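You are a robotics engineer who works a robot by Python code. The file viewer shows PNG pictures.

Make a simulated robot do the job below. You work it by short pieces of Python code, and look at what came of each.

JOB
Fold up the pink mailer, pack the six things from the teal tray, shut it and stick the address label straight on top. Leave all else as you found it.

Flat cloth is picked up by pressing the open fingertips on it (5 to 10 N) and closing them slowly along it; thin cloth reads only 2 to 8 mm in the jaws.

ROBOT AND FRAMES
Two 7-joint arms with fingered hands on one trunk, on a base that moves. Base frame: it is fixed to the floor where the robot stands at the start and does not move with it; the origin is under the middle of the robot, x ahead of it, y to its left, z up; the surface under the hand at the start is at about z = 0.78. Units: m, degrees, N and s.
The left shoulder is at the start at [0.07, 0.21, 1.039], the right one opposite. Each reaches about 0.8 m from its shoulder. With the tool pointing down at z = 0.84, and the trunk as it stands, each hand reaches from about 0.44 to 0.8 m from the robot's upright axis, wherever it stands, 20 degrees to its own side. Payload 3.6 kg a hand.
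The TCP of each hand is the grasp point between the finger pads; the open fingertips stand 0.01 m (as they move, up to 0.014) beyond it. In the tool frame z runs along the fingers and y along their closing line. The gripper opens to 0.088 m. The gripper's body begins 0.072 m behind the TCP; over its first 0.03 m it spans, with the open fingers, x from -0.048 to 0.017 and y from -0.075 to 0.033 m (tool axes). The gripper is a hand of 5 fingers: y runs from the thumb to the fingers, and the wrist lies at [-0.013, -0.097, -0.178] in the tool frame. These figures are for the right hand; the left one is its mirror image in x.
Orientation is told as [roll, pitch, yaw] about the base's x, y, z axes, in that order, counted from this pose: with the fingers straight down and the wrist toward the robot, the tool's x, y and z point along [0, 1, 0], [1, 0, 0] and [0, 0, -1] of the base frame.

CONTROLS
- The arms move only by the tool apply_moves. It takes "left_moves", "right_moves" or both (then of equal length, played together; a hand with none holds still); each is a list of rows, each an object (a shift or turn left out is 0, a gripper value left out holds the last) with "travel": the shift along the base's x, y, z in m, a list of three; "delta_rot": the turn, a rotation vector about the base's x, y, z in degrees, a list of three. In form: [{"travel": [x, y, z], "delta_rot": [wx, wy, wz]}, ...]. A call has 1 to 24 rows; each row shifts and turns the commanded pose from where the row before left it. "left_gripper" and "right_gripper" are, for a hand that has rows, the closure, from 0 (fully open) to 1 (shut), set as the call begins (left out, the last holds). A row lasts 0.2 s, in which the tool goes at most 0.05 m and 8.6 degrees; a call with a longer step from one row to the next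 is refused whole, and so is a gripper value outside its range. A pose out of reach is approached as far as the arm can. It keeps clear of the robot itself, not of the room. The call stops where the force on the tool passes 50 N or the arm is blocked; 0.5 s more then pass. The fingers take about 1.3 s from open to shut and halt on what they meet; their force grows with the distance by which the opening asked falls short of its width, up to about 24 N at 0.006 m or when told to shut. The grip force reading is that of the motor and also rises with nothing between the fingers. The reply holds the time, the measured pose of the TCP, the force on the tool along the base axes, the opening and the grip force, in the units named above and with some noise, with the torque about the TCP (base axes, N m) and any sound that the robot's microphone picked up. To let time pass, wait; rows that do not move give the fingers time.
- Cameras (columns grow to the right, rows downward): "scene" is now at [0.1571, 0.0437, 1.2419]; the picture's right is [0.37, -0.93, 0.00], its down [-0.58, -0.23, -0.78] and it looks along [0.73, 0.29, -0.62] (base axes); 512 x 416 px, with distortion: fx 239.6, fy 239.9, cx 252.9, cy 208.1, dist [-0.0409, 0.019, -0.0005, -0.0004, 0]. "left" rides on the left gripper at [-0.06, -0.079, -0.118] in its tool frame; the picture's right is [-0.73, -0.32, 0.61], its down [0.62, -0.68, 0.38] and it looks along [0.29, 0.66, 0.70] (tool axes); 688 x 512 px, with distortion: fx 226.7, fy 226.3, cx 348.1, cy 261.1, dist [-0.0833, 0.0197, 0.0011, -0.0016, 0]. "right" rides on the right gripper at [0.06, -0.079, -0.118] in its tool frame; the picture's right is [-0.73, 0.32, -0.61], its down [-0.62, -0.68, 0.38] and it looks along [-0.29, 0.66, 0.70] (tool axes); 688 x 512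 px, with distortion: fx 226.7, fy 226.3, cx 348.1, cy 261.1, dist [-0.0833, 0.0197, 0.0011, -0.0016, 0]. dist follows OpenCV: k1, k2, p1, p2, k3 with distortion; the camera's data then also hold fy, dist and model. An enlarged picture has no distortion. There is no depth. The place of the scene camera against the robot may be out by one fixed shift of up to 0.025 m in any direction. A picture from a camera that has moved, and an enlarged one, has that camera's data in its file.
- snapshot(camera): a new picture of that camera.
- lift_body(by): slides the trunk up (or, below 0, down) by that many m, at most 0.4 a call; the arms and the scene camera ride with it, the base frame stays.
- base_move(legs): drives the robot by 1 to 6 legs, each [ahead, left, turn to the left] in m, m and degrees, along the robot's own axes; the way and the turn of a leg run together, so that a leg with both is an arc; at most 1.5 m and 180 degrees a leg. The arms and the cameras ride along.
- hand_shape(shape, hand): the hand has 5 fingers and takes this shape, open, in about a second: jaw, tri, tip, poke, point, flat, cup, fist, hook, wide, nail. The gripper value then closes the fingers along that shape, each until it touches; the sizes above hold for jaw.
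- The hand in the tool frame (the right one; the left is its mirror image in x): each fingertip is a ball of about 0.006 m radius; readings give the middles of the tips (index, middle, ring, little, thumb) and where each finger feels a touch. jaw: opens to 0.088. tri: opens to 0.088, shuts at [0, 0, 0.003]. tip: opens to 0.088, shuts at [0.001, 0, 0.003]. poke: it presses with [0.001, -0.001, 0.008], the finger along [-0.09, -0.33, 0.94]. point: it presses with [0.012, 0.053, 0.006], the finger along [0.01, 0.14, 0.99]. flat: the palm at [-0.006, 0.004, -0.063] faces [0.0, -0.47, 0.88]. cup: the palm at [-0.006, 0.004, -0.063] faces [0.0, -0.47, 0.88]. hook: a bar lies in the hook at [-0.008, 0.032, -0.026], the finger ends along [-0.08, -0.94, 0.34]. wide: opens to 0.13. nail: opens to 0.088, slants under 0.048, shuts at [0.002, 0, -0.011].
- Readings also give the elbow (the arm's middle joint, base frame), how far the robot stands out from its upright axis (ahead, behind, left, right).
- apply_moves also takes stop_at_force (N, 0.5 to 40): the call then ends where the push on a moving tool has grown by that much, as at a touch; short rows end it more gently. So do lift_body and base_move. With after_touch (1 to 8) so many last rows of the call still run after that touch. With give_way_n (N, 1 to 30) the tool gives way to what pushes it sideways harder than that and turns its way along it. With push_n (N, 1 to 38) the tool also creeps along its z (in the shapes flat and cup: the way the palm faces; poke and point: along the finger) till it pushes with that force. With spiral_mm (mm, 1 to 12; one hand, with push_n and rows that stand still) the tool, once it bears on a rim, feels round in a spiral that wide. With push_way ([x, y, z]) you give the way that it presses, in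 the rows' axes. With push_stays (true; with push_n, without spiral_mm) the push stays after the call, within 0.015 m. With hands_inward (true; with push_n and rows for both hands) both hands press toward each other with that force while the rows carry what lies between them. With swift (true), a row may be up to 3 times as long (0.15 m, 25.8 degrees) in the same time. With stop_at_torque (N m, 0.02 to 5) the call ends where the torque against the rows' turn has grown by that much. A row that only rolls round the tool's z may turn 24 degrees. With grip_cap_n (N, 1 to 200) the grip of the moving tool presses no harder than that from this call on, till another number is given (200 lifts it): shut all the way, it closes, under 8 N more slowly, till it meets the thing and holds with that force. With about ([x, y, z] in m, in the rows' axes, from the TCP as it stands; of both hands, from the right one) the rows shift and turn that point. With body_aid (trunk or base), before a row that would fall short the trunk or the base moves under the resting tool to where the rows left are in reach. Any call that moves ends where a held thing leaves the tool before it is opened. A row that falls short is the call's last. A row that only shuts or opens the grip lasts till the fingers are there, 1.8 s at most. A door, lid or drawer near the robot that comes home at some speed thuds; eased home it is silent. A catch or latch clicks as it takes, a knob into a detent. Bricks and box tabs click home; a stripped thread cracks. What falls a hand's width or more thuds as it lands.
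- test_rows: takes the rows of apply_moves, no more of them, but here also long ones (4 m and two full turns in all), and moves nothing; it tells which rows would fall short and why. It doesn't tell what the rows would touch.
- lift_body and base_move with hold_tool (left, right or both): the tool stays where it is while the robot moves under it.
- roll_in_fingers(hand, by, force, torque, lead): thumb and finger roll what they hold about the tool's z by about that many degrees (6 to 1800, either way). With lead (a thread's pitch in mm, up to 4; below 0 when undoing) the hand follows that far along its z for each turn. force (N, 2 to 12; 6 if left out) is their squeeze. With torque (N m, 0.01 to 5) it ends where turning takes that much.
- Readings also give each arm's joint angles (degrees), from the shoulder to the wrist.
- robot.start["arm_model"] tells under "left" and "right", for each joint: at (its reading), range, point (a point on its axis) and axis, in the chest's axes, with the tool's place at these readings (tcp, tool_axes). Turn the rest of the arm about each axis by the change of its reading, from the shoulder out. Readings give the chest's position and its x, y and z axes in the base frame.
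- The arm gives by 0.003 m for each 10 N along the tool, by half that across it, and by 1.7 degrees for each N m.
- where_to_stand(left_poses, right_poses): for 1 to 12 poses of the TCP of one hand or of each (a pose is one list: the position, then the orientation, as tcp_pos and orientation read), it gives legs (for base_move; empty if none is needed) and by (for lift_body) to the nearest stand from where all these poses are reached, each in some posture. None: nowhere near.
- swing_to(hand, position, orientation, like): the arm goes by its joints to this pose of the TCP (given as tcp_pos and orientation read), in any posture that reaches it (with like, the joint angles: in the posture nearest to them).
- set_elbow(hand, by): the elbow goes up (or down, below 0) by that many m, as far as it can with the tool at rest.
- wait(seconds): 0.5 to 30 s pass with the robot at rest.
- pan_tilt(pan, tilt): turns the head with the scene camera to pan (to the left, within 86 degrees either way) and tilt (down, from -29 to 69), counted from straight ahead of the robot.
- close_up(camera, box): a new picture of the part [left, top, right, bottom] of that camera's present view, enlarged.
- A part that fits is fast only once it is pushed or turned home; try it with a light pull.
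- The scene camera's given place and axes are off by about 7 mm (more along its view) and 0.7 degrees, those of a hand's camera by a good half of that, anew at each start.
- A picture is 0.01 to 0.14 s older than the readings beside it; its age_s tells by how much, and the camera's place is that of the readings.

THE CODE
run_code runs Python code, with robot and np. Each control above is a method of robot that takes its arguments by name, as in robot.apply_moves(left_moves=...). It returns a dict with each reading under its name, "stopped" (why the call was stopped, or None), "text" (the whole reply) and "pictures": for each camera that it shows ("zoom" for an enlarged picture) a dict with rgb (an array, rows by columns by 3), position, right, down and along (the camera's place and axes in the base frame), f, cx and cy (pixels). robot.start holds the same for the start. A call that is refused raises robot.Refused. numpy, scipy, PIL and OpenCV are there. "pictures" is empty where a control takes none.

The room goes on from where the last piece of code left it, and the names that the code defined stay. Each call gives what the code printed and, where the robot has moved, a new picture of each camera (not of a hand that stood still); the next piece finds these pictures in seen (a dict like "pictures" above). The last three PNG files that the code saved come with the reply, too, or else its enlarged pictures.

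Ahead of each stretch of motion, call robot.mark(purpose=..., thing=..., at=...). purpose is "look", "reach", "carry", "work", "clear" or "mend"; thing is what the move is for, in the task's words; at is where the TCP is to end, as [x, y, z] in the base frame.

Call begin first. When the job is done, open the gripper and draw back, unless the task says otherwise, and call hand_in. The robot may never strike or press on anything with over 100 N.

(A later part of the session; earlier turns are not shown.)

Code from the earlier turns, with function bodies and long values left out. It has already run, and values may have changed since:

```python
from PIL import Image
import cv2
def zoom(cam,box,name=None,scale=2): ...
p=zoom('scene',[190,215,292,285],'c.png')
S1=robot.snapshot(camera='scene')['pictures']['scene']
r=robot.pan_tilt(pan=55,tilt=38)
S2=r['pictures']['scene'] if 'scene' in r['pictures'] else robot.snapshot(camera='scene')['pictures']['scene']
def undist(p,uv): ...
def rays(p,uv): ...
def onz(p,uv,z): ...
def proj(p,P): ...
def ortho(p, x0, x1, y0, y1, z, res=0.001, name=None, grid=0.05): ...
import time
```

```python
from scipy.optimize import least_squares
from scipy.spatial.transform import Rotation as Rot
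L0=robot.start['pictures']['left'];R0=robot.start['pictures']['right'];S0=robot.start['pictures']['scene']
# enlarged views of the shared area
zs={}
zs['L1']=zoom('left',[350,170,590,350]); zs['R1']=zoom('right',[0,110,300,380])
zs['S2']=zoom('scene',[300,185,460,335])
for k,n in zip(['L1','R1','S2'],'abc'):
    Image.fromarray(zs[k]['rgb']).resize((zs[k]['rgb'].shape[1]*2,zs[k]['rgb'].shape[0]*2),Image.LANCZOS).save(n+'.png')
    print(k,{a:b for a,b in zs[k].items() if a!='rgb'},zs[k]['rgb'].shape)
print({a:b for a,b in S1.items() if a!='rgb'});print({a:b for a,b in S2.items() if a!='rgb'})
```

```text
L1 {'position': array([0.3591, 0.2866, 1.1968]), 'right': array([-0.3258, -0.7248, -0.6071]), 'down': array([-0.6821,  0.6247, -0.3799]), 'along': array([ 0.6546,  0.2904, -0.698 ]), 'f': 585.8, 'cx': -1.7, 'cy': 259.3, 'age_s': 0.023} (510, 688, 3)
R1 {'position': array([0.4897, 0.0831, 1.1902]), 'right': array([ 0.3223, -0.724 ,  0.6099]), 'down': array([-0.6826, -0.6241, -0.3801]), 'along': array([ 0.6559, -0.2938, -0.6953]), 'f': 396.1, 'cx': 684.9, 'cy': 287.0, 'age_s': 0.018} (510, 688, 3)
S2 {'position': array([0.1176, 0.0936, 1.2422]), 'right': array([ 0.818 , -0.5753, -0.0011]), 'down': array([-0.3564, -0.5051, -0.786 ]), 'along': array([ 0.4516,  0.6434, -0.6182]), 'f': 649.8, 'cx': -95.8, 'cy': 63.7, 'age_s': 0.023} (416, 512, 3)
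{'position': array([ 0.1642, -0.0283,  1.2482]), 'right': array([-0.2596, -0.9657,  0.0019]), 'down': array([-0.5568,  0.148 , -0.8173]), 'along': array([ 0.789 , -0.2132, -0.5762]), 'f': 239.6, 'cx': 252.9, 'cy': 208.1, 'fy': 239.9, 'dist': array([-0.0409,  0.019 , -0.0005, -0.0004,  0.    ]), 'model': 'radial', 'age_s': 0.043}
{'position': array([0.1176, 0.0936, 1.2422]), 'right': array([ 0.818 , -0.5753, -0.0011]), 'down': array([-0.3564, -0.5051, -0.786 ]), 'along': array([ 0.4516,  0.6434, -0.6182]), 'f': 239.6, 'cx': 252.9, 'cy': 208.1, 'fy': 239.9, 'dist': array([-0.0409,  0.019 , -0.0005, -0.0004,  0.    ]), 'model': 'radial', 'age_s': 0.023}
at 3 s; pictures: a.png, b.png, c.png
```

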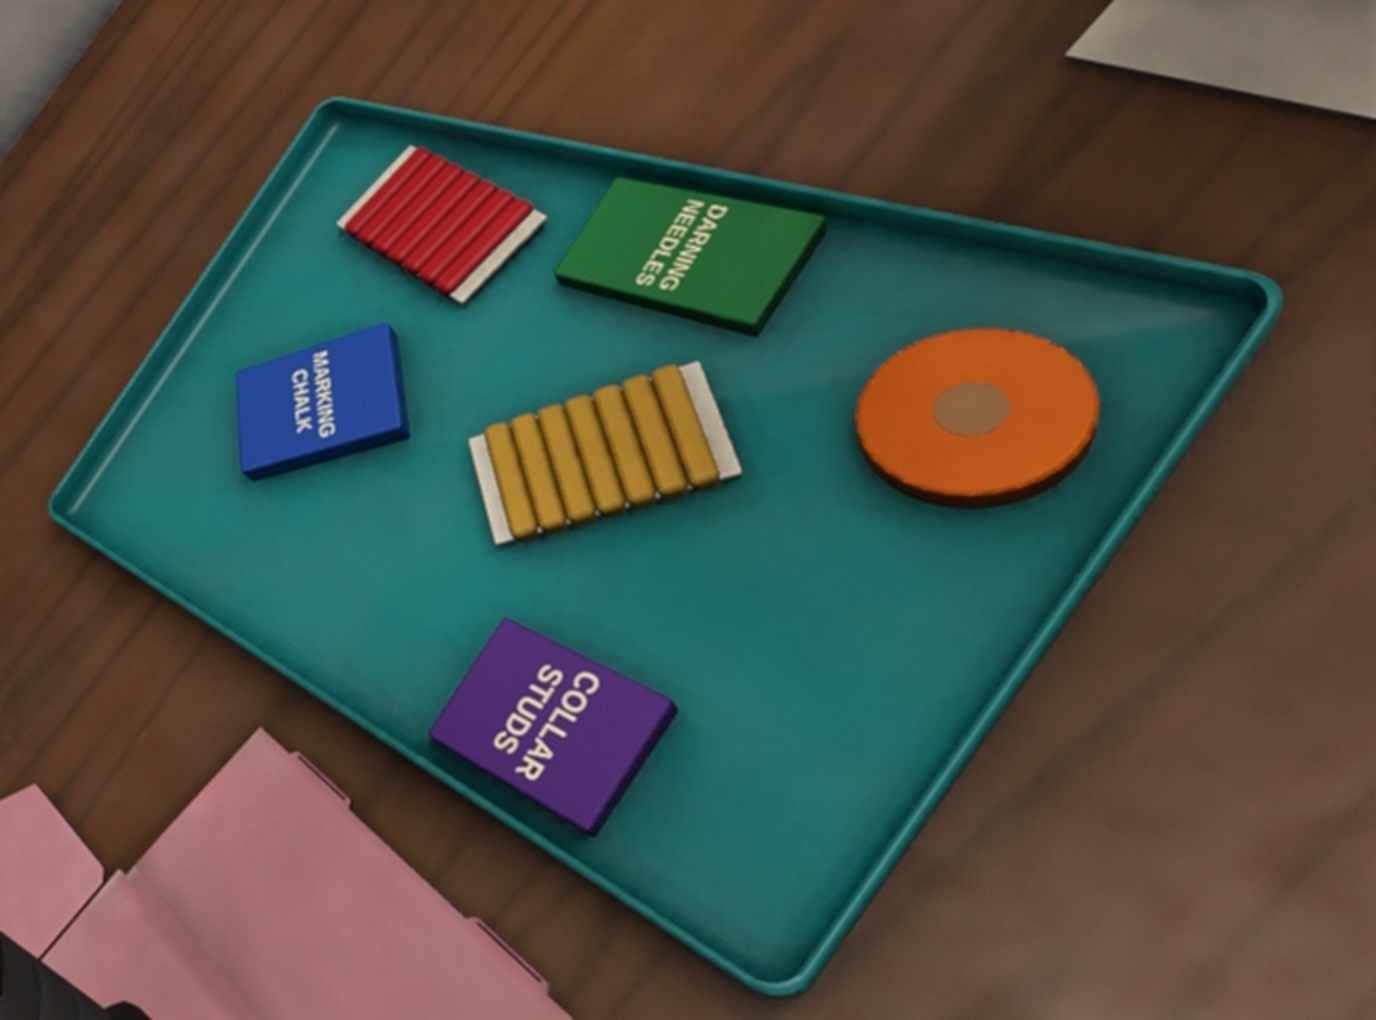

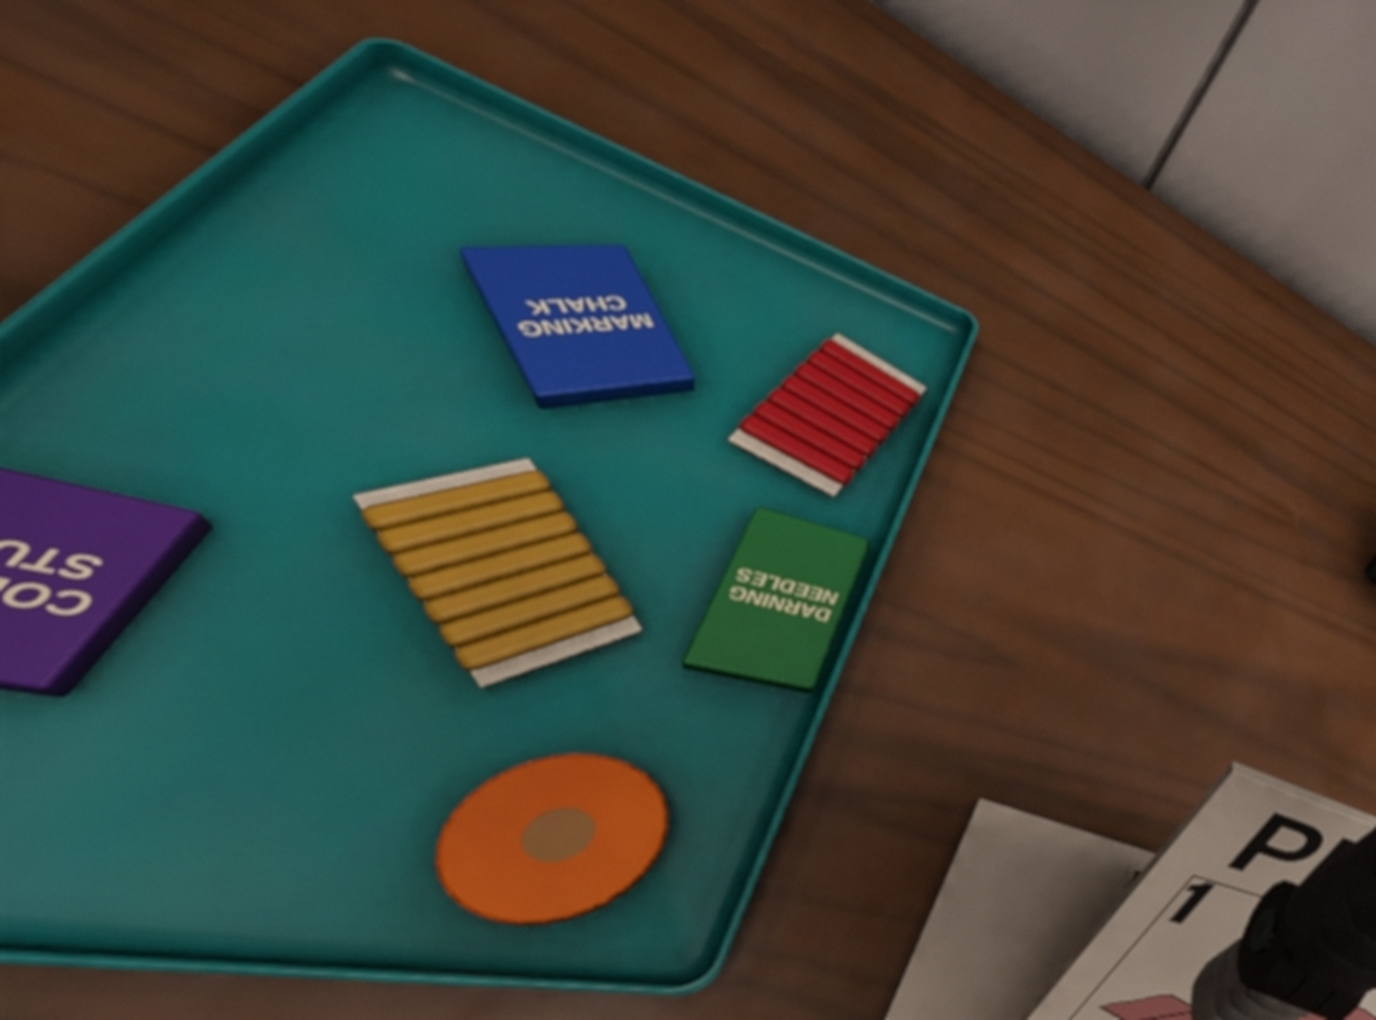

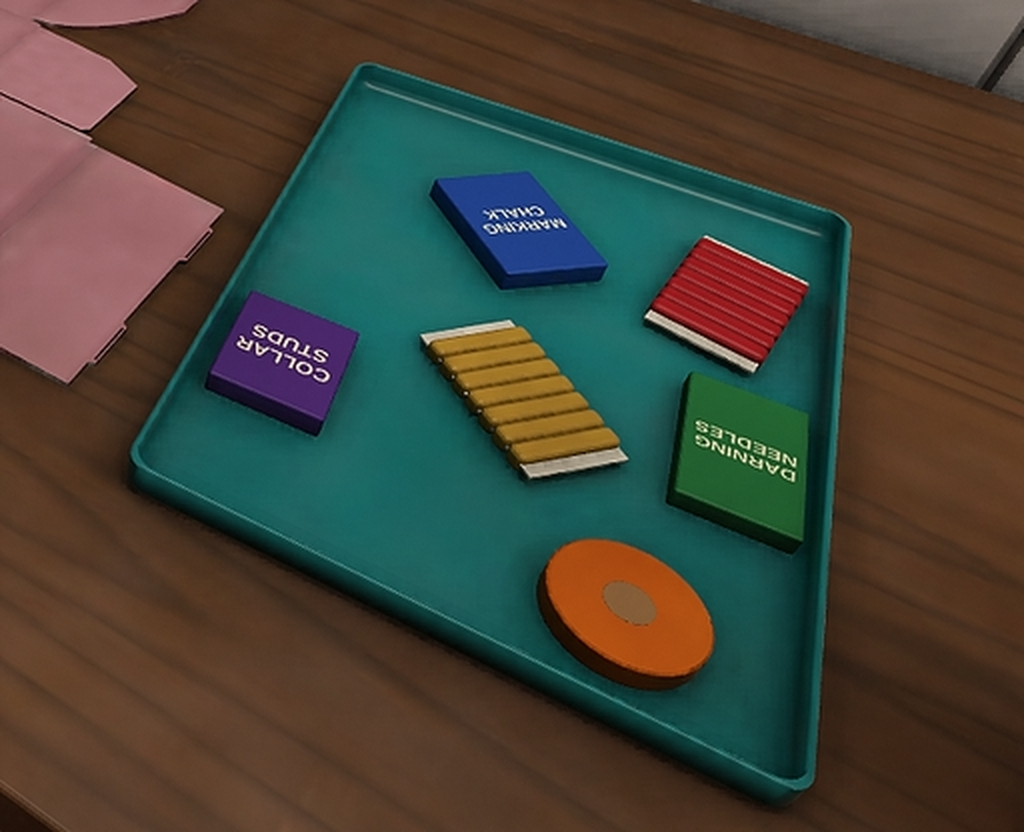

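```python
def h2(uv,s=2): return (np.array(uv,float)+0.5)/s-0.5
def corr(p,c):
    # c = [shift in camera axes(3), rotvec in camera axes(3)]
    M=np.stack([p['right'],p['down'],p['along']],1)
    U,_,Vt=np.linalg.svd(M);M=U@Vt
    q=dict(p); M2=M@Rot.from_rotvec(c[3:6]).as_matrix()
    q['position']=p['position']+M@c[:3]; q['right'],q['down'],q['along']=M2.T
    return q
pts={ 'y1':dict(L1=(469,437),R1=(528,459),S2=(511,320)),'y2':dict(L1=(497,545),R1=(353,495),S2=(420,333)),
'y3':dict(L1=(742,474),R1=(481,687),S2=(526,477)),'y4':dict(L1=(697,362),R1=(642,629),S2=(628,459)),
'r1':dict(L1=(338,222),R1=(837,334),S2=(707,236)),'r2':dict(L1=(412,146),R1=(926,387),S2=(809,283)),
'r3':dict(L1=(547,215),R1=(836,494),S2=(754,371)),'r4':dict(L1=(465,301),R1=(729,438),S2=(644,318)),
'o':dict(L1=(972,408),R1=(558,834),S2=(629,603)),'st':dict(L1=(1066,54),R1=(979,799)),
'm1':dict(L1=(262,727),S2=(223,210)),'m2':dict(L1=(36,785),S2=(136,88))}
def tri(obs):
    A=np.zeros((3,3));b=np.zeros(3)
    for p,uv in obs:
        d=rays(p,uv)[0];M=np.eye(3)-np.outer(d,d);A+=M;b+=M@p['position']
    X=np.linalg.solve(A,b)
    return X,[np.round(np.linalg.norm(np.cross(X-p['position'],rays(p,uv)[0]))*1000,1) for p,uv in obs]
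for k,v in pts.items():
    if 'R1' in v: print(k,*[np.round(x,4) for x in tri([(zs[c],h2(v[c])) for c in ['L1','R1']])])
names=list(pts)
def res(x):
    cs={'L1':x[0:6],'R1':x[6:12],'S2':x[12:18]};P=x[18:].reshape(-1,3);out=[]
    cams={c:corr(zs[c],cs[c]) for c in cs}
    for i,k in enumerate(names):
        for c,uv in pts[k].items(): out+=list((proj(cams[c],P[i])[0]-h2(uv))/0.6)
    out+=list(x[0:3]/0.0025)+list(x[3:6]/0.004)+list(x[6:9]/0.0025)+list(x[9:12]/0.004)+list(x[12:15]/0.012)+list(x[15:18]/0.007)
    return out
x0=np.r_[np.zeros(18),np.array([onz(zs['L1'],h2(pts[k]['L1']),0.78)[0] for k in names]).ravel()]
s=least_squares(res,x0);print(np.round(s.x[:18].reshape(3,6),4),s.cost)
for k,P in zip(names,s.x[18:].reshape(-1,3)):print(k,P.round(4))
cS=s.x[12:18].copy(); print(corr(zs['S2'],cS)['position']-zs['S2']['position'])
```

```text
y1 [0.6226 0.2658 0.7746] [0.2 0.2]
y2 [0.579  0.2847 0.7738] [0.6 0.6]
y3 [0.5475 0.209  0.7709] [0.2 0.2]
y4 [0.5922 0.1909 0.77  ] [0. 0.]
r1 [0.7611 0.244  0.7717] [1.5 1.5]
r2 [0.7712 0.1978 0.7681] [2.1 2.1]
r3 [0.6892 0.1843 0.7684] [1.1 1.1]
r4 [0.6789 0.2309 0.7722] [1.6 1.6]
o [0.5192 0.153  0.7785] [0.6 0.6]
st [0.6093 0.0391 0.7571] [0.7 0.7]
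[[-0.0008 -0.0015 -0.0035  0.0043  0.0008 -0.001 ]
 [-0.0021 -0.0004  0.0025 -0.0029 -0.002   0.0007]
 [-0.0105  0.0109  0.011   0.001  -0.0062 -0.0074]] 15.750507177213715
y1 [0.6201 0.2627 0.782 ]
y2 [0.5775 0.2813 0.7813]
y3 [0.546  0.2072 0.7794]
y4 [0.5894 0.1889 0.7798]
r1 [0.7543 0.2405 0.7816]
r2 [0.7622 0.1953 0.7805]
r3 [0.6829 0.1825 0.7802]
r4 [0.6744 0.2281 0.7808]
o [0.518  0.1518 0.787 ]
st [0.6038 0.0421 0.7721]
m1 [0.577  0.396  0.7739]
m2 [0.6213 0.5015 0.7707]
[-0.00747477  0.00760231 -0.01540796]
at 3 s; pictures: none, as the robot has not moved
```

```python
zm=zoom('scene',[150,130,345,270])
zmc=corr(zm,cS)
ortho(zmc,0.15,0.9,0.3,1.05,0.773,0.00075,'a.png');
AM=robot.start['arm_model']
RB=np.array([[0,1,0],[1,0,0],[0,0,-1]],float).T
def ori2R(o): return Rot.from_euler('xyz',o,degrees=True).as_matrix()@RB
def R2ori(R): return Rot.from_matrix(R@RB.T).as_euler('xyz',degrees=True)
def fk(h,q,full=False):
    m=AM[h];R=np.eye(3);t=np.zeros(3);pp=[];ax=[]
    for i in range(7):
        a=np.array(m['axis'][i]);a=a/np.linalg.norm(a);p=np.array(m['point'][i])
        pp.append(R@p+t);ax.append(R@a)
        Ri=Rot.from_rotvec(a*np.radians(q[i]-m['at'][i])).as_matrix()
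        t=t+R@(p-Ri@p);R=R@Ri
    P=R@np.array(m['tcp'])+t;Rt=R@np.array(m['tool_axes']).T
    return (P,Rt,np.array(pp),np.array(ax)) if full else (P,Rt)
st=robot.start
for h in ['left','right']:
    P,Rt=fk(h,st[h+'_joint angles']);C=np.array(st['chest axes']).T
    print(C@P+st['chest position'],st[h+'_tcp_pos'],R2ori(C@Rt))
print(robot.where_to_stand(left_poses=[[0.43,0.70,0.78,0,0,13],[0.38,0.97,0.78,0,0,-60],[0.27,0.62,0.78,0,0,13]],right_poses=[[0.27,0.62,0.78,0,0,13],[0.5,0.4,0.78,0,0,80]]))
```

```text
[0.43606599 0.34475379 1.08074877] [0.4374, 0.3461, 1.0792] [ 0.08975092 -0.0364096   0.03354436]
[0.56653627 0.02040535 1.07551161] [0.5678, 0.0231, 1.0731] [-0.05336815 -0.11749888 -0.06227266]
{'stopped': None, 'text': 'legs: [[0.075, 0.525, 0.0]]\nby: 0.2', 'legs': [[0.075, 0.525, 0.0]], 'by': 0.2, 'pictures': {}}
at 3 s; pictures: scene, a.png
```

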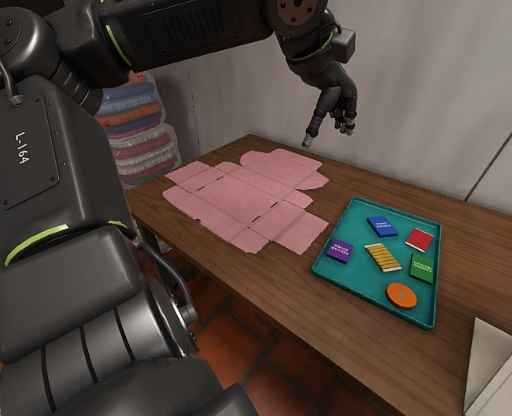

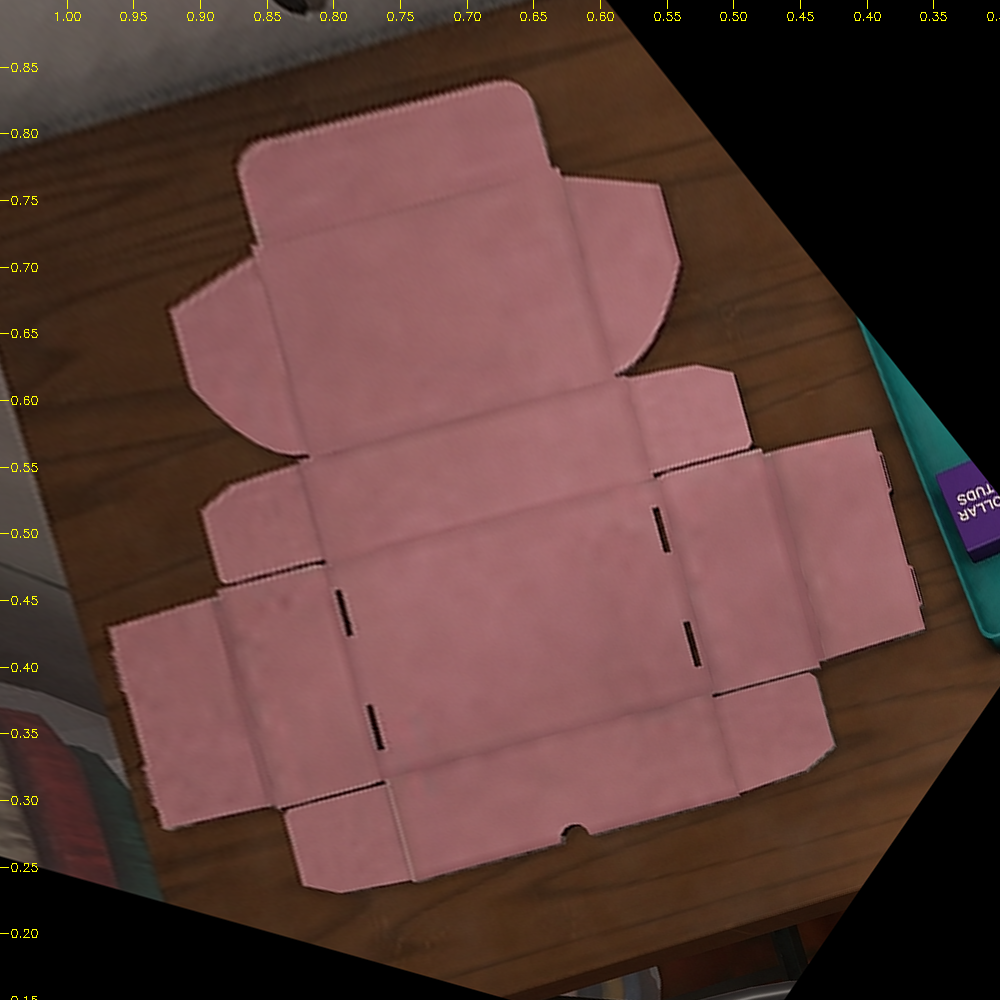

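```python
def ik(h,P,Rt,q0,it=60,wq=0.02):
    rg=np.array(AM[h]['range']);lo=rg[:,0]+3;hi=rg[:,1]-3
    q=np.clip(np.array(q0,float),lo,hi)
    for k in range(it):
        p,R,pp,ax=fk(h,q,True)
        e=np.r_[P-p,0.3*Rot.from_matrix(Rt@R.T).as_rotvec()]
        if np.linalg.norm(e)<3e-4:break
        J=np.vstack([np.cross(ax,p-pp).T,0.3*ax.T])
        free=np.ones(7,bool)
        for _ in range(3):
            Jf=J*free
            dq=Jf.T@np.linalg.solve(Jf@Jf.T+wq**2*np.eye(6),e)
            dq=np.degrees(dq);m=np.abs(dq).max()
            if m>20:dq*=20/m
            bad=((q+dq<lo-1e-6)&(q<=lo+1e-6))|((q+dq>hi+1e-6)&(q>=hi-1e-6))
            if not bad.any():break
            free&=~bad
        q=np.clip(q+dq,lo,hi)
    p,R=fk(h,q)
    return q,np.linalg.norm(P-p),np.degrees(np.linalg.norm(Rot.from_matrix(Rt@R.T).as_rotvec()))
def Rz(a):return Rot.from_euler('z',a,degrees=True).as_matrix()
def Ry(a):return Rot.from_euler('y',a,degrees=True).as_matrix()
def Rx(a):return Rot.from_euler('x',a,degrees=True).as_matrix()
seeds=[[20,40,-20,80,-60,40,-60],[30,60,-40,90,-90,60,-90],[40,20,0,70,0,-50,0],[20,70,-20,100,-100,-60,-30],[30,40,-30,80,90,50,-90],[123.5,11.6,-97.9,77.8,-91.7,80.9,-113.4],[20,60,20,90,100,-60,30],[30,40,-30,80,-100,60,100]]
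def feas(h,P,Rt):
    for s_ in seeds:
        q,ep,er=ik(h,P,Rt,s_,it=40)
        if ep<0.002 and er<1:return q
    return None
t0=time.time()
for dist,up in [(0.58,0.0),(0.58,0.12),(0.50,0.0),(0.50,0.12),(0.50,0.22),(0.44,0.15)]:
    print('dist',dist,'up',up)
    for nm,uvw in [('front',(-0.16,0,0)),('rflap',(0,-0.29,0)),('rear',(0.16,-0.17,0)),('rwall',(0,-0.12,0.08)),('lidtop',(0.08,0,0.3))]:
        line=''
        for pit in [0,-30]:
            for yaw in [-45,0,45,70,90,120]:
                P=np.array([dist+uvw[0],uvw[1],0.773+uvw[2]-1.04-up])
                line+='#' if feas('right',P,Rz(yaw)@Ry(pit)@RB) is not None else '.'
            line+=' '
        print('   ',nm,line)
print(time.time()-t0)
```

```text
dist 0.58 up 0.0
    front ###### .##### 
    rflap #####. ####.. 
    rear .#.... ###... 
    rwall #####. .####. 
    lidtop .##... .###.. 
dist 0.58 up 0.12
    front ###### .##### 
    rflap #####. ####.. 
    rear ...... .#.... 
    rwall ###### #####. 
    lidtop ####.. .###.. 
dist 0.5 up 0.0
    front ###### .#.### 
    rflap ###### #####. 
    rear ####.. ####.. 
    rwall ###### .####. 
    lidtop .####. .####. 
dist 0.5 up 0.12
    front ###### .##### 
    rflap ###### ####.. 
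    rear ###... ###... 
    rwall ###### #####. 
    lidtop #####. .####. 
dist 0.5 up 0.22
    front ###### .##### 
    rflap ###### ####.. 
    rear .#.... .#.... 
    rwall ###### #####. 
    lidtop #####. .####. 
dist 0.44 up 0.15
    front .##### .##### 
    rflap ###### #####. 
    rear #####. ####.. 
    rwall ###### ###### 
    lidtop ###### .####. 
37.435553550720215
at 3 s; pictures: none, as the robot has not moved
```

```python
def gam(p,name,g=0.55,scale=2):
    im=(255*(p['rgb']/255.)**g).astype(np.uint8)
    Image.fromarray(im).resize((im.shape[1]*scale,im.shape[0]*scale),Image.LANCZOS).save(name)
p=zoom('scene',[100,190,380,416]);gam(p,'a.png')
p=zoom('left',[500,350,688,512]);gam(p,'b.png',scale=1)
gam(S0,'c.png')
```

```text
at 3 s; pictures: a.png, b.png, c.png
```

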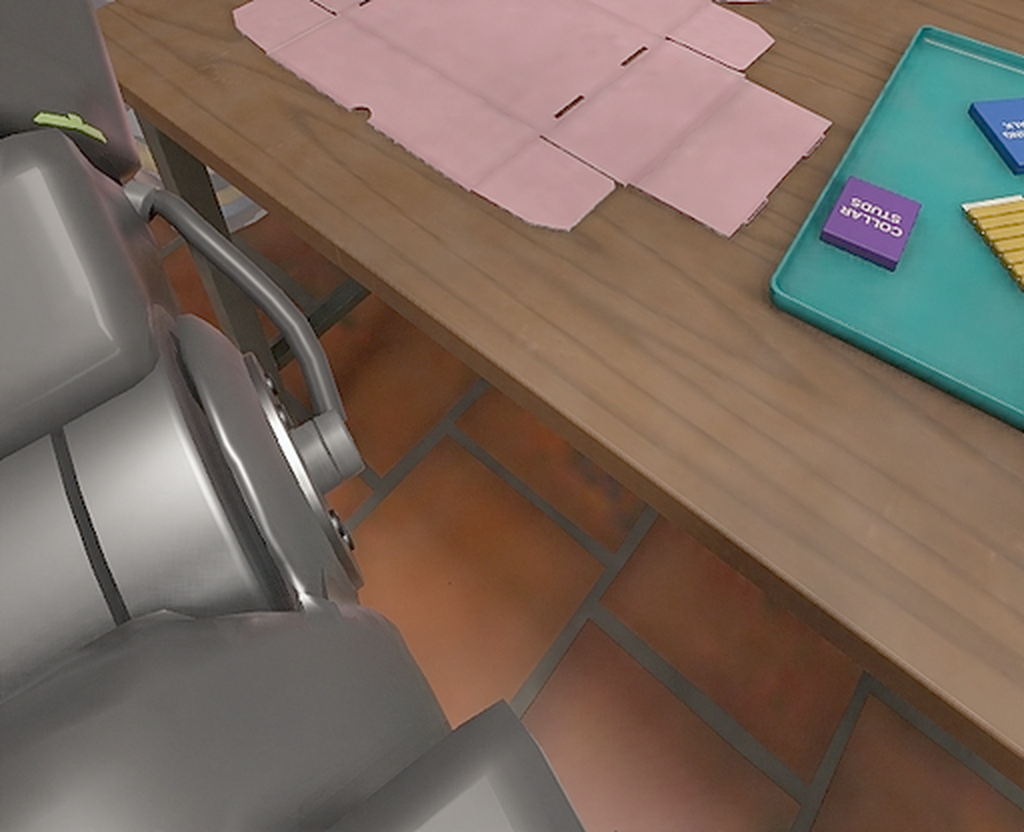

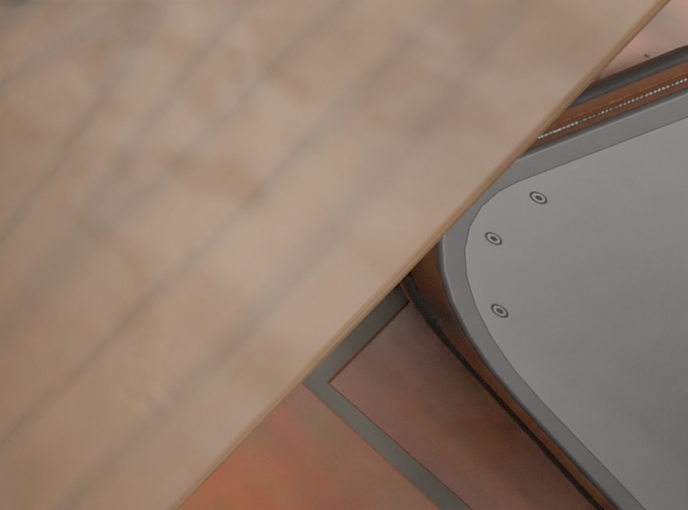

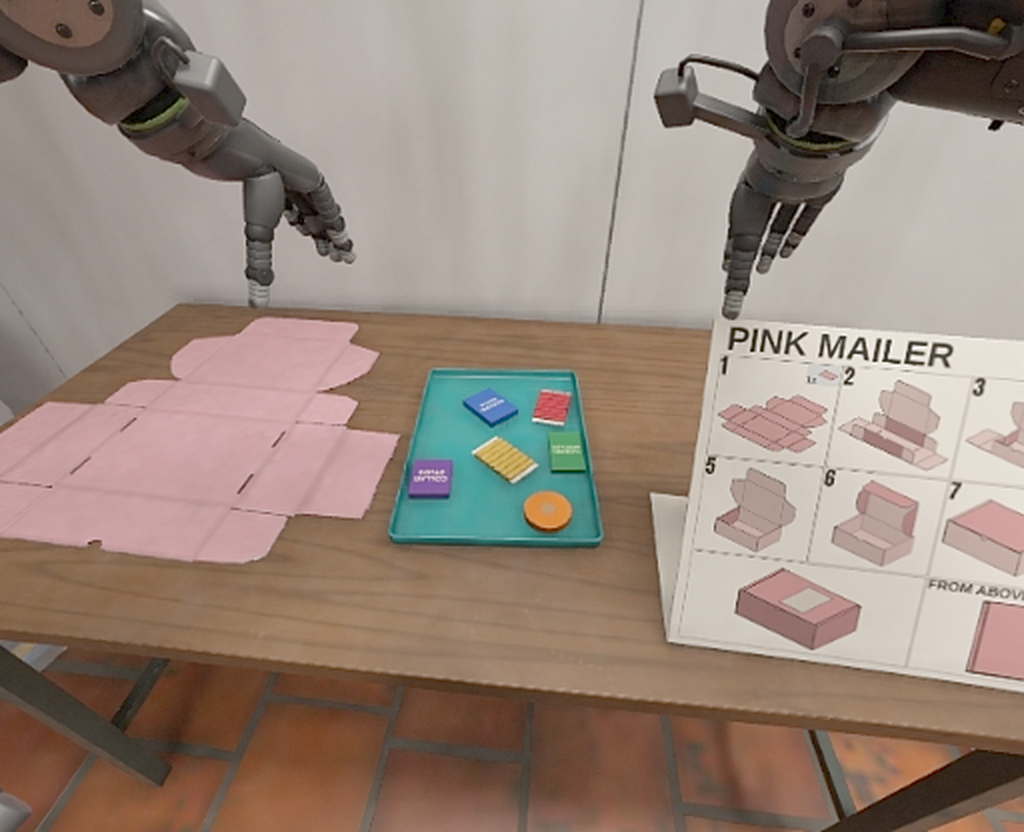

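```python
BC=np.array([0.429,0.660,0.773]);BH=14.3
def tob(P): return (np.array(P)-BC)@Rz(BH)
def frb(p): return np.array(p,float)@Rz(BH).T+BC
S0c=corr(S0,cS)
print('foot',tob(onz(S0c,h2([(163,783),(171,768),(140,780)]),0.0)).round(3))
print('edge',tob(onz(S0c,h2([(10,628),(300,658),(700,700)]),0.77)).round(3))
print('left edge',tob(onz(S0c,h2([(178,305),(10,400)]),0.77)).round(3))
print('back edge',tob(onz(S0c,h2([(300,310),(700,328)]),0.77)).round(3))
for z in [0.15,0.2,0.25,0.3]:
    print(z,onz(L0,[(622,430),(640,402),(688,385),(660,490)],z).round(3)[:,:2].tolist(), onz(L0,[(612,437),(650,500),(670,370)],z-0.1).round(3)[:,:2].tolist())
```

```text
foot [[-0.223  0.24  -0.773]
 [-0.197  0.242 -0.773]
 [-0.225  0.292 -0.773]]
edge [[-0.252  0.003 -0.003]
 [-0.236 -0.297 -0.003]
 [-0.22  -0.666 -0.003]]
left edge [[ 0.446  0.34  -0.003]
 [ 0.081  0.371 -0.003]]
back edge [[ 0.459  0.056 -0.003]
 [ 0.502 -0.786 -0.003]]
0.15 [[0.167, 0.193], [0.204, 0.107], [0.208, 0.001], [0.068, 0.232]] [[0.142, 0.219], [0.029, 0.263], [0.23, -0.031]]
0.2 [[0.176, 0.197], [0.211, 0.116], [0.215, 0.015], [0.082, 0.234]] [[0.151, 0.222], [0.043, 0.264], [0.236, -0.017]]
0.25 [[0.185, 0.202], [0.219, 0.125], [0.222, 0.028], [0.096, 0.237]] [[0.161, 0.225], [0.057, 0.265], [0.241, -0.003]]
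0.3 [[0.194, 0.206], [0.226, 0.133], [0.23, 0.042], [0.11, 0.24]] [[0.17, 0.227], [0.072, 0.266], [0.247, 0.01]]
at 3 s; pictures: none, as the robot has not moved
```

```python
LAST={}
def keep(r):
    global LAST
    if 'left_tcp_pos' in r: LAST=r
    return r
def brief(r,hands=('left','right')):
    keep(r)
    print('t',r.get('time_s'),'stopped:',r['stopped'],'base',r.get('robot x, y, heading'))
    for h in hands:
        print(' ',h,'uvw',(tob(r[h+'_tcp_pos'])*1000).round(1),'ori',r[h+'_orientation'],'F',(np.array(r[h+'_wrist_force'])@Rz(BH)).round(1),'open',r[h+'_opening'],'grip',r[h+'_finger_force'],'q',r[h+'_joint angles'])
    std=set(robot.start.keys())|{'pictures'}
    for k in r:
        if k not in std: print('   ',k,':',r[k])
robot.mark(purpose="reach", thing="pink mailer", at=[0.295,0.972,1.18])
r=robot.lift_body(by=0.10);brief(r)
r=robot.base_move(legs=[[0.0,0.2,14.5]]);brief(r)
x,y,hd=r['robot x, y, heading']
d=(frb([-0.49,-0.01,0])-np.array([x,y,0]))@Rz(hd);print(d)
r=robot.base_move(legs=[[float(d[0]),float(d[1]),0.0]]);brief(r)
r=robot.pan_tilt(pan=0,tilt=55);brief(r)
print(r['text'])
```

```text
t 5.1 stopped: None base [-0.0009, 0.0016, -0.2]
  left uvw [ -68.9 -305.6  404.5] ori [-0.1, 0.0, 0.1] F [-0.4 -0.7 -0.8] open 0.0877 grip 0.1 q [4.4, 114.9, 22.2, 113.7, 104.8, -70.4, 32.8]
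  right uvw [ -20.8 -651.3  398.5] ori [0.0, 0.1, -0.1] F [ 0.2 -0.7  0.1] open 0.0875 grip 0.1 q [123.4, 11.6, -98.0, 77.8, -91.6, 80.7, -113.4]
t 7.2 stopped: None base [-0.0203, 0.1952, 14.3]
  left uvw [-117.6    9.9  404.4] ori [-0.2, 0.1, 14.4] F [-0.5  0.1  0.3] open 0.0877 grip 0.0 q [4.5, 114.8, 22.2, 113.7, 104.8, -70.5, 32.8]
  right uvw [  14.9 -312.7  400.1] ori [-0.2, 0.1, 14.4] F [-0.6 -0.2 -0.3] open 0.0875 grip 0.0 q [123.5, 11.5, -98.0, 77.8, -91.6, 80.9, -113.4]
[0.06018391 0.32942186 0.773     ]
t 10.3 stopped: None base [-0.0508, 0.529, 14.0]
  left uvw [-55.7 336.1 404.1] ori [0.0, 0.2, 14.1] F [ 0.6 -0.7  0. ] open 0.0877 grip 0.1 q [4.4, 114.9, 22.2, 113.7, 104.8, -70.5, 32.8]
  right uvw [ 72.8  10.6 400.4] ori [-0.1, 0.2, 13.9] F [-0.2 -0.   0.2] open 0.0875 grip 0.1 q [123.5, 11.5, -97.9, 77.8, -91.6, 80.9, -113.3]
t 11.9 stopped: None base [-0.0508, 0.529, 14.0]
  left uvw [-54.4 336.5 405.5] ori [0.0, 0.2, 14.1] F [-1.2  0.  -0.3] open 0.0877 grip 0.0 q [4.5, 114.8, 22.2, 113.7, 104.8, -70.5, 32.7]
  right uvw [ 73.6  11.4 400.2] ori [-0.1, 0.2, 13.9] F [0.6 0.6 0.2] open 0.0875 grip 0.2 q [123.5, 11.5, -97.9, 77.8, -91.6, 80.9, -113.3]
time_s: 11.9
left_tcp_pos: [0.2932, 0.9726, 1.1785]
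left_orientation: [0.0, 0.2, 14.1]
left_wrist_force: [-1.2, -0.3, -0.3]
left_moment: [0.0, 0.0, 0.0]
left_opening: 0.0877
left_finger_force: 0.0
left_shape: jaw
left_fingertips: [[-0.0044, 0.0497, 0.0022], [0.0089, 0.0505, 0.0021], [0.023, 0.0504, -0.0001], [0.0361, 0.0484, -0.0168], [-0.0004, -0.0503, 0.0006]]
left_joint angles: [4.5, 114.8, 22.2, 113.7, 104.8, -70.5, 32.7]
left_elbow: [-0.0829, 1.0198, 1.281]
right_tcp_pos: [0.4975, 0.6892, 1.1732]
right_orientation: [-0.1, 0.2, 13.9]
right_wrist_force: [0.4, 0.7, 0.2]
right_moment: [0.01, 0.01, -0.01]
right_opening: 0.0875
right_finger_force: 0.2
right_shape: jaw
right_fingertips: [[0.0057, 0.0491, 0.0018], [-0.009, 0.0498, 0.0031], [-0.0227, 0.0499, -0.0002], [-0.0364, 0.0476, -0.0155], [0.0003, -0.0491, 0.0012]]
right_joint angles: [123.5, 11.5, -97.9, 77.8, -91.6, 80.9, -113.3]
right_elbow: [0.3231, 0.3713, 1.3081]
trunk travel left (down, up): [-0.675, 0.265]
robot x, y, heading: [-0.0508, 0.529, 14.0]
stands out: [0.632, 0.267, 0.562, 0.308]
chest position: [-0.0473, 0.5318, 1.1393]
chest axes: [[0.9706, 0.2408, -0.0024], [-0.2408, 0.9706, -0.0014], [0.002, 0.0019, 1.0]]
head pan, tilt: [0.1, 54.9]
at 12 s; pictures: scene, right, left
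```

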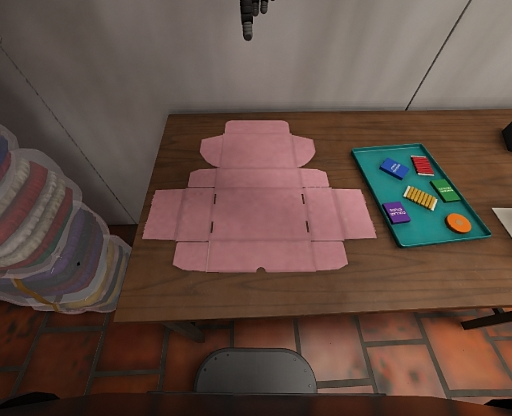

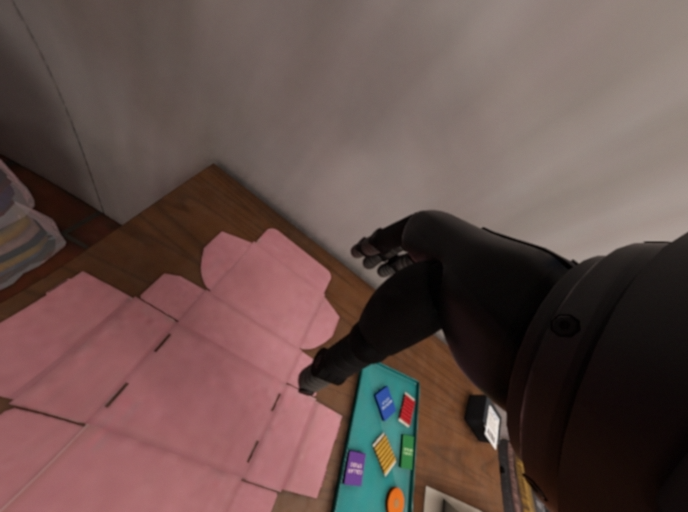

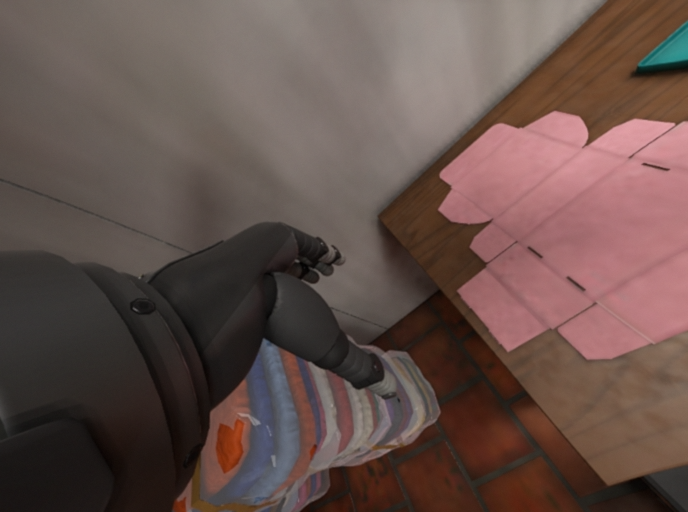

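```python
zs['S3']=zoom('scene',[135,105,385,285],'a.png')
zs['R3']=zoom('right',[0,225,350,512],'b.png')
zs['L3']=zoom('left',[430,100,688,370],'c.png')
zs['S3a']=zoom('scene',[135,160,275,280]);zs['S3b']=zoom('scene',[245,160,385,280]);zs['S3c']=zoom('scene',[190,110,330,200])
```

```text
at 12 s; pictures: a.png, b.png, c.png
```

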